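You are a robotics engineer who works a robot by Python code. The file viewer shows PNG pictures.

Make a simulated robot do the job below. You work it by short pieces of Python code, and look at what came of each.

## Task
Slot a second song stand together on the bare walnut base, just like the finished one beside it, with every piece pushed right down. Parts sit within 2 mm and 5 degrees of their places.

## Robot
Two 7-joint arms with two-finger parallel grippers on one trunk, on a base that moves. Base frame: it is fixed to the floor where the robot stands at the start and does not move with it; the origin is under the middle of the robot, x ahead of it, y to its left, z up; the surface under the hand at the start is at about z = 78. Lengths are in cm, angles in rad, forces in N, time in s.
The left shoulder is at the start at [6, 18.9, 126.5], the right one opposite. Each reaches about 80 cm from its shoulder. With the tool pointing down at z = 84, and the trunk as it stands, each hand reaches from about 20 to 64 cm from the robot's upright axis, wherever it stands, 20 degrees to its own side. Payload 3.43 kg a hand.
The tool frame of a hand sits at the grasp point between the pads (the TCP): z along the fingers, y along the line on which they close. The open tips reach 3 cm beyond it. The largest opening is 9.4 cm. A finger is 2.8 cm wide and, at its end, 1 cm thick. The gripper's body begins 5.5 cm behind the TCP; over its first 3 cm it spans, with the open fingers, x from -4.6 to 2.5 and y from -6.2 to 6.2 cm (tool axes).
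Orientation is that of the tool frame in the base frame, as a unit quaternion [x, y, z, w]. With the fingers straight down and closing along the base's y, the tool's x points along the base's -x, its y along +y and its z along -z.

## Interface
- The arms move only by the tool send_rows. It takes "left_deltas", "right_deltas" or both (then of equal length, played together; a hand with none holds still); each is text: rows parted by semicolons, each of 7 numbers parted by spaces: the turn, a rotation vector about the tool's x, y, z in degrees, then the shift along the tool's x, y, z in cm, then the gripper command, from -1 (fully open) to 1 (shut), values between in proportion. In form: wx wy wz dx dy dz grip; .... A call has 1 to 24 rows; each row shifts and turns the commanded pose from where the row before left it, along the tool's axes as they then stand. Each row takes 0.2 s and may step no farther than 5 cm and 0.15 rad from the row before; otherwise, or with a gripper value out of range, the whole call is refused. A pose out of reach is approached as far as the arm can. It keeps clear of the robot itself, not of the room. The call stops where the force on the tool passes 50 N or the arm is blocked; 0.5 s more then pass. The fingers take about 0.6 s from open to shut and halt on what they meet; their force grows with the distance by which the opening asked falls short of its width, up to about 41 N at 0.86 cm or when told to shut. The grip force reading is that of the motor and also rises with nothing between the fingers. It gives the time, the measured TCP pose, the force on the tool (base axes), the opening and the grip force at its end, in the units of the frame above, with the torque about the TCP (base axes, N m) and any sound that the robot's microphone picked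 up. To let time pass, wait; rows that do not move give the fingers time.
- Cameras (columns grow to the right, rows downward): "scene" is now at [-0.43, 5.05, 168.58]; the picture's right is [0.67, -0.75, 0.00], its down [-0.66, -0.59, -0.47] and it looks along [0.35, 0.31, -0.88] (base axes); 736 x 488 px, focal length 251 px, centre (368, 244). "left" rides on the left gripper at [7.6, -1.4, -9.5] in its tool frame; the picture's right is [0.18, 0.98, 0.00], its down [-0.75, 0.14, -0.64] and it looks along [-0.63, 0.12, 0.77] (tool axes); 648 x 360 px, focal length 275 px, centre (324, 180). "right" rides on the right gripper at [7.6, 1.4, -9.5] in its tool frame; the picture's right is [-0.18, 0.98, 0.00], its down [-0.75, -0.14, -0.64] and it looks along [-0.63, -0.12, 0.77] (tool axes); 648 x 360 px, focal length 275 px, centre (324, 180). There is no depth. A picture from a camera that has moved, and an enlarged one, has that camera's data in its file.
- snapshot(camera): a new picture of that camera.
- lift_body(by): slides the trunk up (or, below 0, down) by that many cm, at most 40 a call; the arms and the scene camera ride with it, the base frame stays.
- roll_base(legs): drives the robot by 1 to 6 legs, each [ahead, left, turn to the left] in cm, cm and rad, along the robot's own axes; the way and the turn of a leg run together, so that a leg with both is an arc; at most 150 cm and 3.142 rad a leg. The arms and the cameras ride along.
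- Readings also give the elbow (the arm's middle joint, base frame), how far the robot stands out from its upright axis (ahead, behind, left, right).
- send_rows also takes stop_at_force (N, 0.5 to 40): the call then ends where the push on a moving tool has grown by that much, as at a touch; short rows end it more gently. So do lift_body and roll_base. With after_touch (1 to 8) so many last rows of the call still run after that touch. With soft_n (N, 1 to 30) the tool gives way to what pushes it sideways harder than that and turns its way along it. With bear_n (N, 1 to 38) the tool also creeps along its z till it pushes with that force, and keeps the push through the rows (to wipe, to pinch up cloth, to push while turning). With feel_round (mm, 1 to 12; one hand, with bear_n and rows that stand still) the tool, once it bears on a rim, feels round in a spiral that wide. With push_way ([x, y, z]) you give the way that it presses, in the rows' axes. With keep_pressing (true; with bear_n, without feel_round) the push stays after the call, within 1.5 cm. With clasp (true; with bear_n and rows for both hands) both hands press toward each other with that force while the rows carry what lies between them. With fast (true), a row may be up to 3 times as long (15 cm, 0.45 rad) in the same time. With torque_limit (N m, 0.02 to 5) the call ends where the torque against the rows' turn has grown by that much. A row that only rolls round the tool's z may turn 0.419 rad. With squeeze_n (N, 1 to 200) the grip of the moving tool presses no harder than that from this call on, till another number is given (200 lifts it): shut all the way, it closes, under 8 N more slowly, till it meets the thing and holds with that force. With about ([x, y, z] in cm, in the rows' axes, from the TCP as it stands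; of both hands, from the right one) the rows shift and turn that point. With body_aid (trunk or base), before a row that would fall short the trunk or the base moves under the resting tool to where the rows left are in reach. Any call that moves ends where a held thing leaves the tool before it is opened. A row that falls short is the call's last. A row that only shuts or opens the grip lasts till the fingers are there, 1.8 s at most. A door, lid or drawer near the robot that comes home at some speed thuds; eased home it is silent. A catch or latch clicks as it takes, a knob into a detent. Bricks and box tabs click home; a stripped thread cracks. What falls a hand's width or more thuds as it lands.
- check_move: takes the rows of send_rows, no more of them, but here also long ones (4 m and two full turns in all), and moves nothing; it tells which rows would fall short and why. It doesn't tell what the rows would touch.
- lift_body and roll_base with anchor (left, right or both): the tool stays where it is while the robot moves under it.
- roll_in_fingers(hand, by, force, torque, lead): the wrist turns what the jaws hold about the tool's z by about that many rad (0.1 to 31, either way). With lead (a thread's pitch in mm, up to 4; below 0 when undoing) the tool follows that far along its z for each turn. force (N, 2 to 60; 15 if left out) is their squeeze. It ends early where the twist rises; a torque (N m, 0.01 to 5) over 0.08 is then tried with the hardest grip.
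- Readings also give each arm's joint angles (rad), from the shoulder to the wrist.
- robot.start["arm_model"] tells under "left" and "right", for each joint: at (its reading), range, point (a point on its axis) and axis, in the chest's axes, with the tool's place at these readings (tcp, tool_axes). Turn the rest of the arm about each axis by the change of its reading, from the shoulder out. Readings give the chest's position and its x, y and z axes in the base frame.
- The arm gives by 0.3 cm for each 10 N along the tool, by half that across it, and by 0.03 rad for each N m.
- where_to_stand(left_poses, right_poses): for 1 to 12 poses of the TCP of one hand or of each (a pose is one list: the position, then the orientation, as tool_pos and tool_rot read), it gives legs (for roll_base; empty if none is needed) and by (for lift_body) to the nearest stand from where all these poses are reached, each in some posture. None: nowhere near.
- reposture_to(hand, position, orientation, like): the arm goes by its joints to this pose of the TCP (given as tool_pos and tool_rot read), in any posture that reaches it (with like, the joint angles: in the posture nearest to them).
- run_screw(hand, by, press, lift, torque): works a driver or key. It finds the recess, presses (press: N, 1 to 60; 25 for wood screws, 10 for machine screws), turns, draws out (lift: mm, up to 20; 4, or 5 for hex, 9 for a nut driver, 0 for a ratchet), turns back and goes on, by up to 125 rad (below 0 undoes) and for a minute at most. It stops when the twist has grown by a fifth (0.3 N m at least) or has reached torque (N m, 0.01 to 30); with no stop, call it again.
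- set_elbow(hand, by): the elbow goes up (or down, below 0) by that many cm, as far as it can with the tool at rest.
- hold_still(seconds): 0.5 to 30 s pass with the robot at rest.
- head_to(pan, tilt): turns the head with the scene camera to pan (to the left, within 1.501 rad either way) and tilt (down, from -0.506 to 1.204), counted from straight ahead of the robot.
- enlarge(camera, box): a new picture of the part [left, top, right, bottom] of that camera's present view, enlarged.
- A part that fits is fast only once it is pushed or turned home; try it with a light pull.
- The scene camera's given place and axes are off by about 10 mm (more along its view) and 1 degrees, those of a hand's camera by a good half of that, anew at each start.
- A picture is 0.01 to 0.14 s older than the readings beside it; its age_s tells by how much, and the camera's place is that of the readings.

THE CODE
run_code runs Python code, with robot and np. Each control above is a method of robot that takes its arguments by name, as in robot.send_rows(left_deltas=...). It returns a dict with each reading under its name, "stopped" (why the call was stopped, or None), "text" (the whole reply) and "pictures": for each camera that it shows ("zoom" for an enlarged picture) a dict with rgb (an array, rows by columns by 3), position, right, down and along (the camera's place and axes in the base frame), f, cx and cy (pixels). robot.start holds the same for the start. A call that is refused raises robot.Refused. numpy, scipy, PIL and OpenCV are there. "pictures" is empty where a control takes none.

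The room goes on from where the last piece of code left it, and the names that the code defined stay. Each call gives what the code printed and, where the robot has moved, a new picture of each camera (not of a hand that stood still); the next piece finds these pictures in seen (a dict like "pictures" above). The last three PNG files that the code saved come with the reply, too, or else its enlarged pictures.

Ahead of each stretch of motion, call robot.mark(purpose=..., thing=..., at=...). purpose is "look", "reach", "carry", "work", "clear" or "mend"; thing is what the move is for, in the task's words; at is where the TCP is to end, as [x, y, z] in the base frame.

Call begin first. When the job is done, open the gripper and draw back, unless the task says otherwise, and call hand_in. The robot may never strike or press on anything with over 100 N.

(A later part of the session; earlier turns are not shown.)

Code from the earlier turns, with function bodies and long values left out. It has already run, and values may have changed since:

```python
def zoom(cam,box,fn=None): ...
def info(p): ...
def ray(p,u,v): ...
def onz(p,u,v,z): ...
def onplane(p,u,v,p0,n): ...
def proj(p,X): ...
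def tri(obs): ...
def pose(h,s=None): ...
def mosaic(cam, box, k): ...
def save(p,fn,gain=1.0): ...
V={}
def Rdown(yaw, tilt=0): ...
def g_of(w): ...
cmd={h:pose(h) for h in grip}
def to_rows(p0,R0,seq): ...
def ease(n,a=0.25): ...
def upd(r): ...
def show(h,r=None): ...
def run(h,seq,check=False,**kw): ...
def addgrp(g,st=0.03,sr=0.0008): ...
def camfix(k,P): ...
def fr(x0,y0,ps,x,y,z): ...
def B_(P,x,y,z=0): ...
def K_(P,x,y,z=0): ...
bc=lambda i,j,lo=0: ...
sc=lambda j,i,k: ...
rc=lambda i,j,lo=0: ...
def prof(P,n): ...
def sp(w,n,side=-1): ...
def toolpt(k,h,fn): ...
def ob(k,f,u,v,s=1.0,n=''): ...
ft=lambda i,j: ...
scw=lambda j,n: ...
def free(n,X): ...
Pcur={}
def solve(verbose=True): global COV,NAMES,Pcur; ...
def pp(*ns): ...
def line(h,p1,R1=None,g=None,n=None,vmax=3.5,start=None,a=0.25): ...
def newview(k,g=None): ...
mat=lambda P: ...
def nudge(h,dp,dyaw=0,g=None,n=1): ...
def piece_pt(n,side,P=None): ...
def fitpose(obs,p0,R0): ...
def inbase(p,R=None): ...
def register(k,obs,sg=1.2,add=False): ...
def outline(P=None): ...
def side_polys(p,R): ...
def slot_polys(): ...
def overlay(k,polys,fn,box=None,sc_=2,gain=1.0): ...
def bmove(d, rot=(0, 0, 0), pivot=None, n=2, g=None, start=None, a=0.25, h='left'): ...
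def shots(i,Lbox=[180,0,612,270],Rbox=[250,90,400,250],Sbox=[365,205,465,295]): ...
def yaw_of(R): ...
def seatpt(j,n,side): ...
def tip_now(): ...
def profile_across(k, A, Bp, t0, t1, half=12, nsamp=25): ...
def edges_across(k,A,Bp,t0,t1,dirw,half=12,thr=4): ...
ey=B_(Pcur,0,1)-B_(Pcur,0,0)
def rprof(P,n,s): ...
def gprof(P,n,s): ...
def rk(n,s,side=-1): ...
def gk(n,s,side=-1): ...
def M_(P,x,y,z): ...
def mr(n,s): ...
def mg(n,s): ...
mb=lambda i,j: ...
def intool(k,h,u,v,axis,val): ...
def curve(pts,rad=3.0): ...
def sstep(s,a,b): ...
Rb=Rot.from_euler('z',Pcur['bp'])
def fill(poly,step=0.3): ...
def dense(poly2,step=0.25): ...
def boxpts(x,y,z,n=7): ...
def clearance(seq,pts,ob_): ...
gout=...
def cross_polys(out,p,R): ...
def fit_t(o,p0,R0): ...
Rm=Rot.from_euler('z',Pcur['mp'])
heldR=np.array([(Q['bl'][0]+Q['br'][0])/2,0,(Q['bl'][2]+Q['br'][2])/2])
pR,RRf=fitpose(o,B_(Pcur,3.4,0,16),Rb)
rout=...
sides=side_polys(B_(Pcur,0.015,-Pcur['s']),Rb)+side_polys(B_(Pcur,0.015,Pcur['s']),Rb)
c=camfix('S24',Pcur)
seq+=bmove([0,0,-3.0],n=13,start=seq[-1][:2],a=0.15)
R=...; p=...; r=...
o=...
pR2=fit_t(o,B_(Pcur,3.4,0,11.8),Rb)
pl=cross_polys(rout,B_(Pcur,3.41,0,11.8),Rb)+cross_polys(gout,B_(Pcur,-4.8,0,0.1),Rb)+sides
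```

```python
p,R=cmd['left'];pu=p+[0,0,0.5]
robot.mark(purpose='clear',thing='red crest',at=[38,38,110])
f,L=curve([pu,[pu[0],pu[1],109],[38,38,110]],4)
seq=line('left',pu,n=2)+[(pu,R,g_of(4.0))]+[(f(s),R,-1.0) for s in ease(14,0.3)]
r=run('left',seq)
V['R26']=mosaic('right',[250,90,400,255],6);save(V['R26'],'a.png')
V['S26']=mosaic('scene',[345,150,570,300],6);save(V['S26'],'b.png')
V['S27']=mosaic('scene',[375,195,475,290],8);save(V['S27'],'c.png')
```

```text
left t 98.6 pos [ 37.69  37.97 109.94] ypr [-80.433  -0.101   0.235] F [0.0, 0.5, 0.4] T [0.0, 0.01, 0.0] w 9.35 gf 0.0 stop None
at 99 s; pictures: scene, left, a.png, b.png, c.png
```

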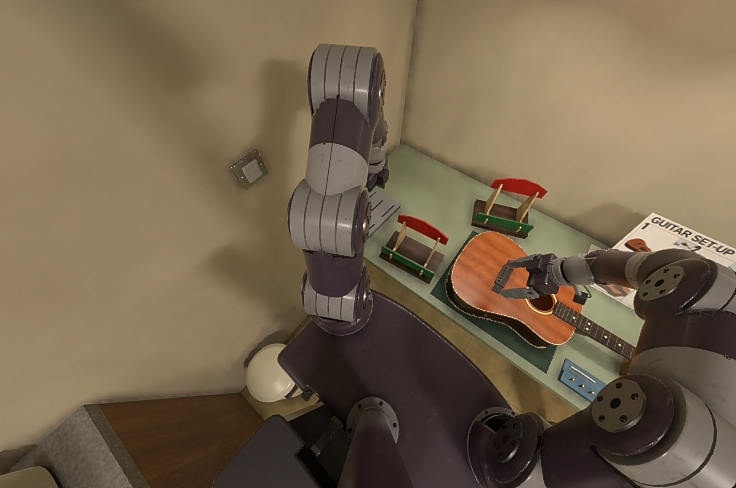

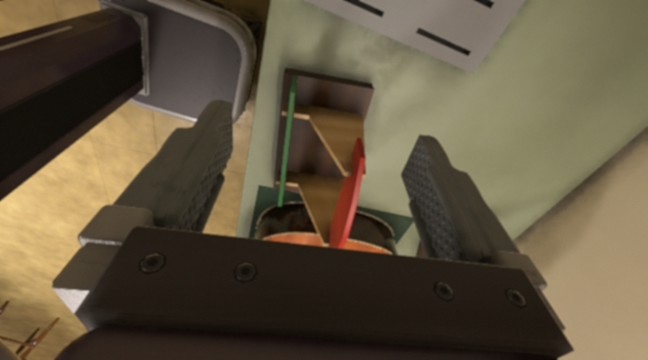

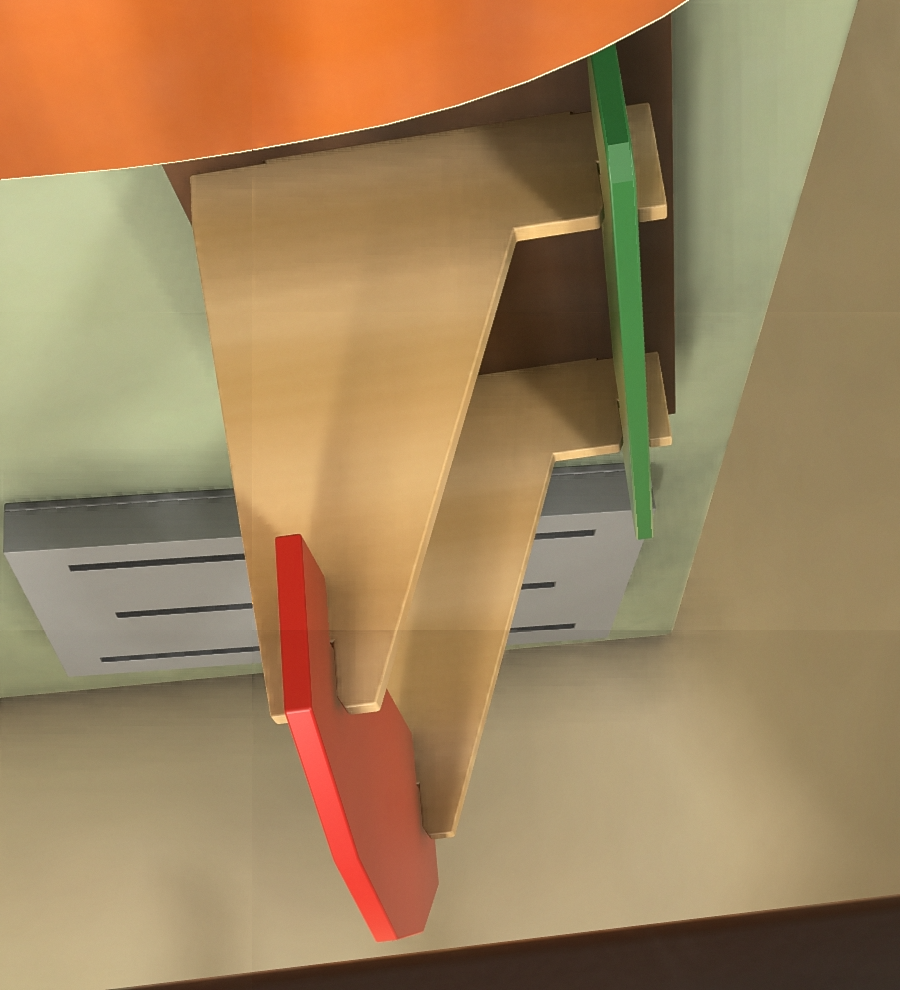

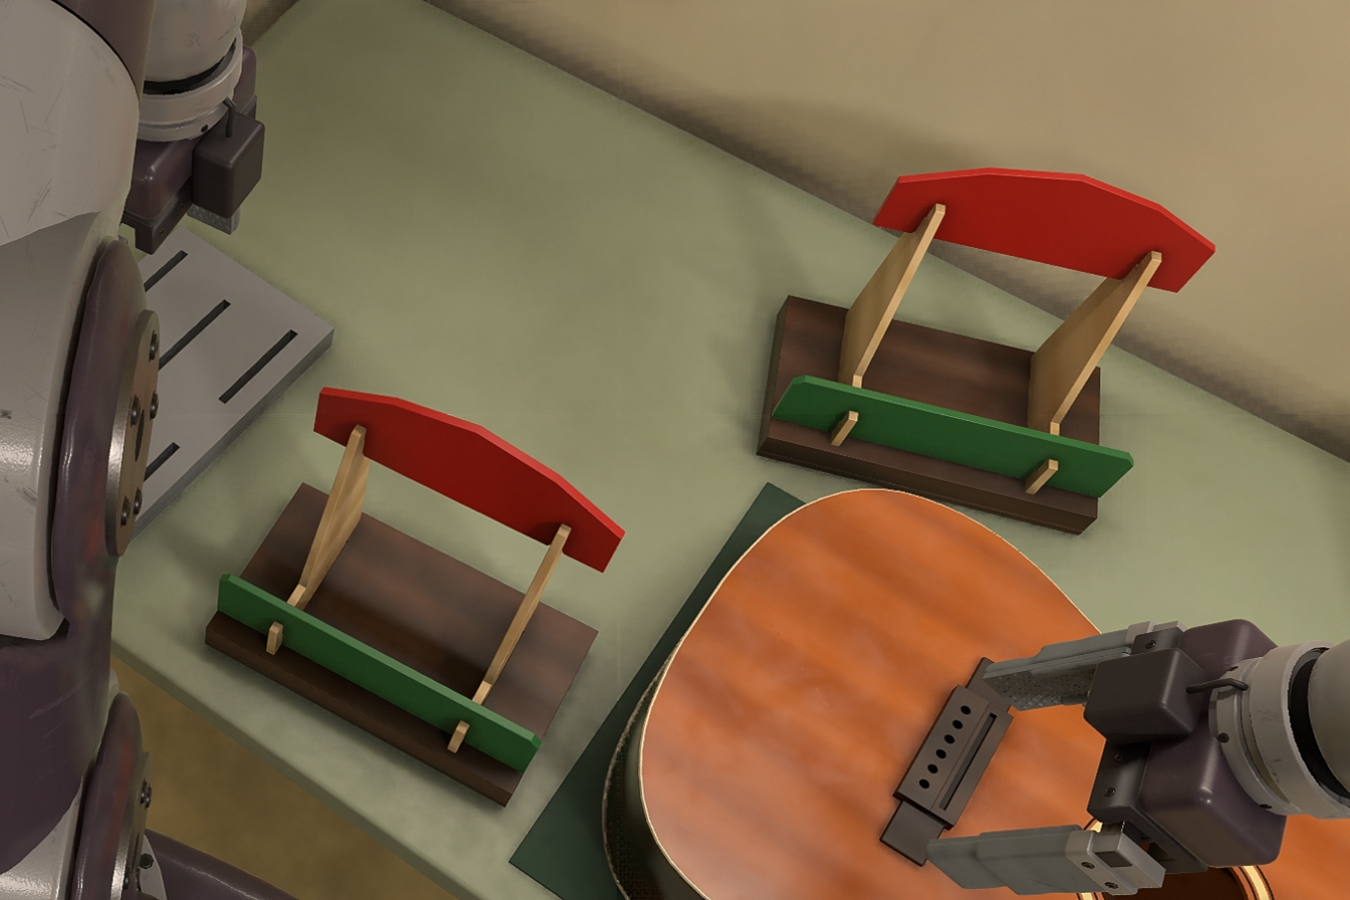

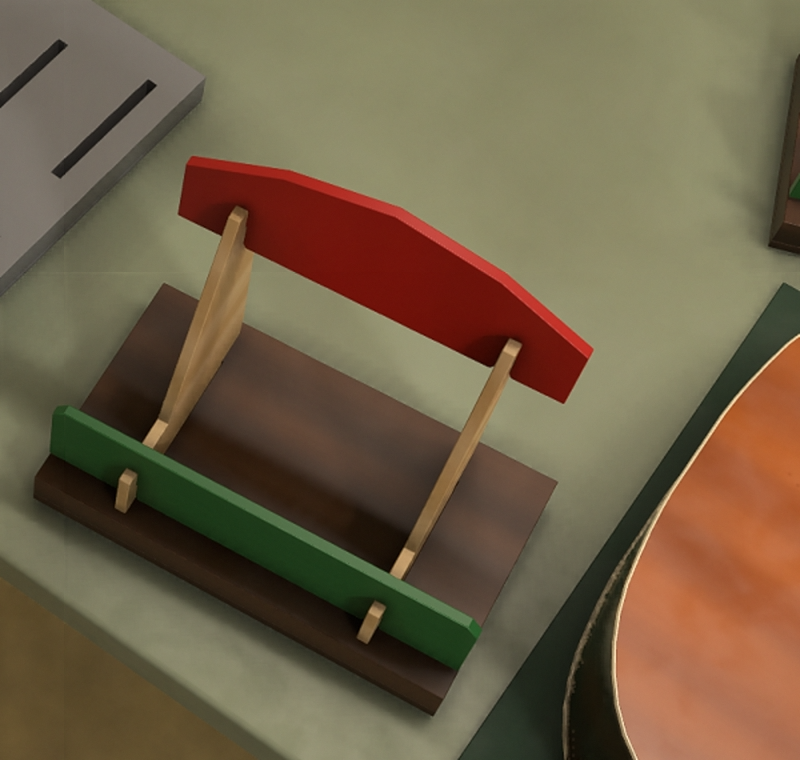

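```python
register('R26',[(sc(-1,1,-1),264.5,161),(sc(-1,-1,-1),573.5,112),(bc(-1,1),676,413)])
register('S27',[(bc(1,-1),558,483),(bc(-1,-1),442.5,700.5),(bc(-1,1),34,480),(bc(1,1),164,283.5)])
o=[('R26',np.array(X),u,v) for X,u,v in [((0.29,-9.5,0),275,537),((-0.29,-9.5,0),301.5,533.5),((0.29,-9.5,3.95),285,712),((-0.29,-9.5,3.95),312,708.5),((0.29,0,7.2),377,942),((-0.29,9.5,3.95),438.5,882)]]
o+=[('S27',np.array(X),u,v) for X,u,v in [((-0.29,-9.5,0),564,404.5),((0.29,-9.5,3.95),594,350.5),((-0.29,9.5,0),178,214),((0.29,9.5,3.95),190,155.5)]]
print('crest',inbase(*fitpose(o,B_(Pcur,3.4,0,11.8),Rb)))
o=[('R26',np.array(X),u,v) for X,u,v in [((0.29,-11,4),607,145),((-0.29,-11,4),631,142),((0.29,-10.4,4.6),611,183),((-0.29,-10.4,4.6),635,180),((0.29,10.4,4.6),638,539),((-0.29,10.4,4.6),653,537.5)]]
o+=[('S27',np.array(X),u,v) for X,u,v in [((-0.29,-11,0),457,669),((0.29,-11,4),481,629),((-0.29,11,0),50,455),((0.29,10.4,4.6),69,406)]]
print('rail',inbase(*fitpose(o,B_(Pcur,-4.8,0,0.1),Rb)))
o=[('R26',piece_pt(n,-1),u,v) for n,(u,v) in dict(P1=(191,176),P0=(650,103),P6=(514,228),P9=(667,204),P2=(270,715),P5=(378,703)).items()]+[('S27',piece_pt('P0',1),357,638),('S27',piece_pt('P0',-1),368,643),('S27',piece_pt('P5',1),504,347),('S27',piece_pt('P5',-1),516,353)]
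print('right side',inbase(*fitpose(o,B_(Pcur,0,-6.5,0),Rb)))
o=[('R26',piece_pt(n,-1),u,v) for n,(u,v) in dict(P0=(659,352),P6=(553,453),P9=(672,436),P5=(455,830)).items()]+[('S27',piece_pt('P0',1),115,509),('S27',piece_pt('P0',-1),125,514),('S27',piece_pt('P5',1),229,215),('S27',piece_pt('P5',-1),240,220),('S27',piece_pt('P1',-1),241,333)]
print('left side',inbase(*fitpose(o,B_(Pcur,0,6.5,0),Rb)))
```

```text
R26 shift [-0.023  0.013  0.007 -0.    -0.001 -0.   ] rms 0.18157502952115917
S27 shift [ 0.004 -0.011  0.01   0.     0.     0.   ] rms 0.8176325424419154
rms 0.6624041321756897 max 1.1520062528771575
crest (array([ 3.461,  0.048, 11.847]), array([-0.076, -0.467, -0.006]))
rms 1.245911919846342 max 2.783651744569397
rail (array([-4.732,  0.056,  0.174]), array([ 0.093, -1.28 ,  0.123]))
rms 1.7435517698219183 max 3.782949652763193
right side (array([ 0.023, -6.5  ,  0.063]), array([-0.044,  0.094,  0.13 ]))
rms 1.333040696695103 max 2.7137143000045967
left side (array([-0.009,  6.481,  0.084]), array([-0.229,  0.01 , -0.131]))
at 99 s; pictures: none, as the robot has not moved
```

Request:
hand_in()

```text
Handed in.
```

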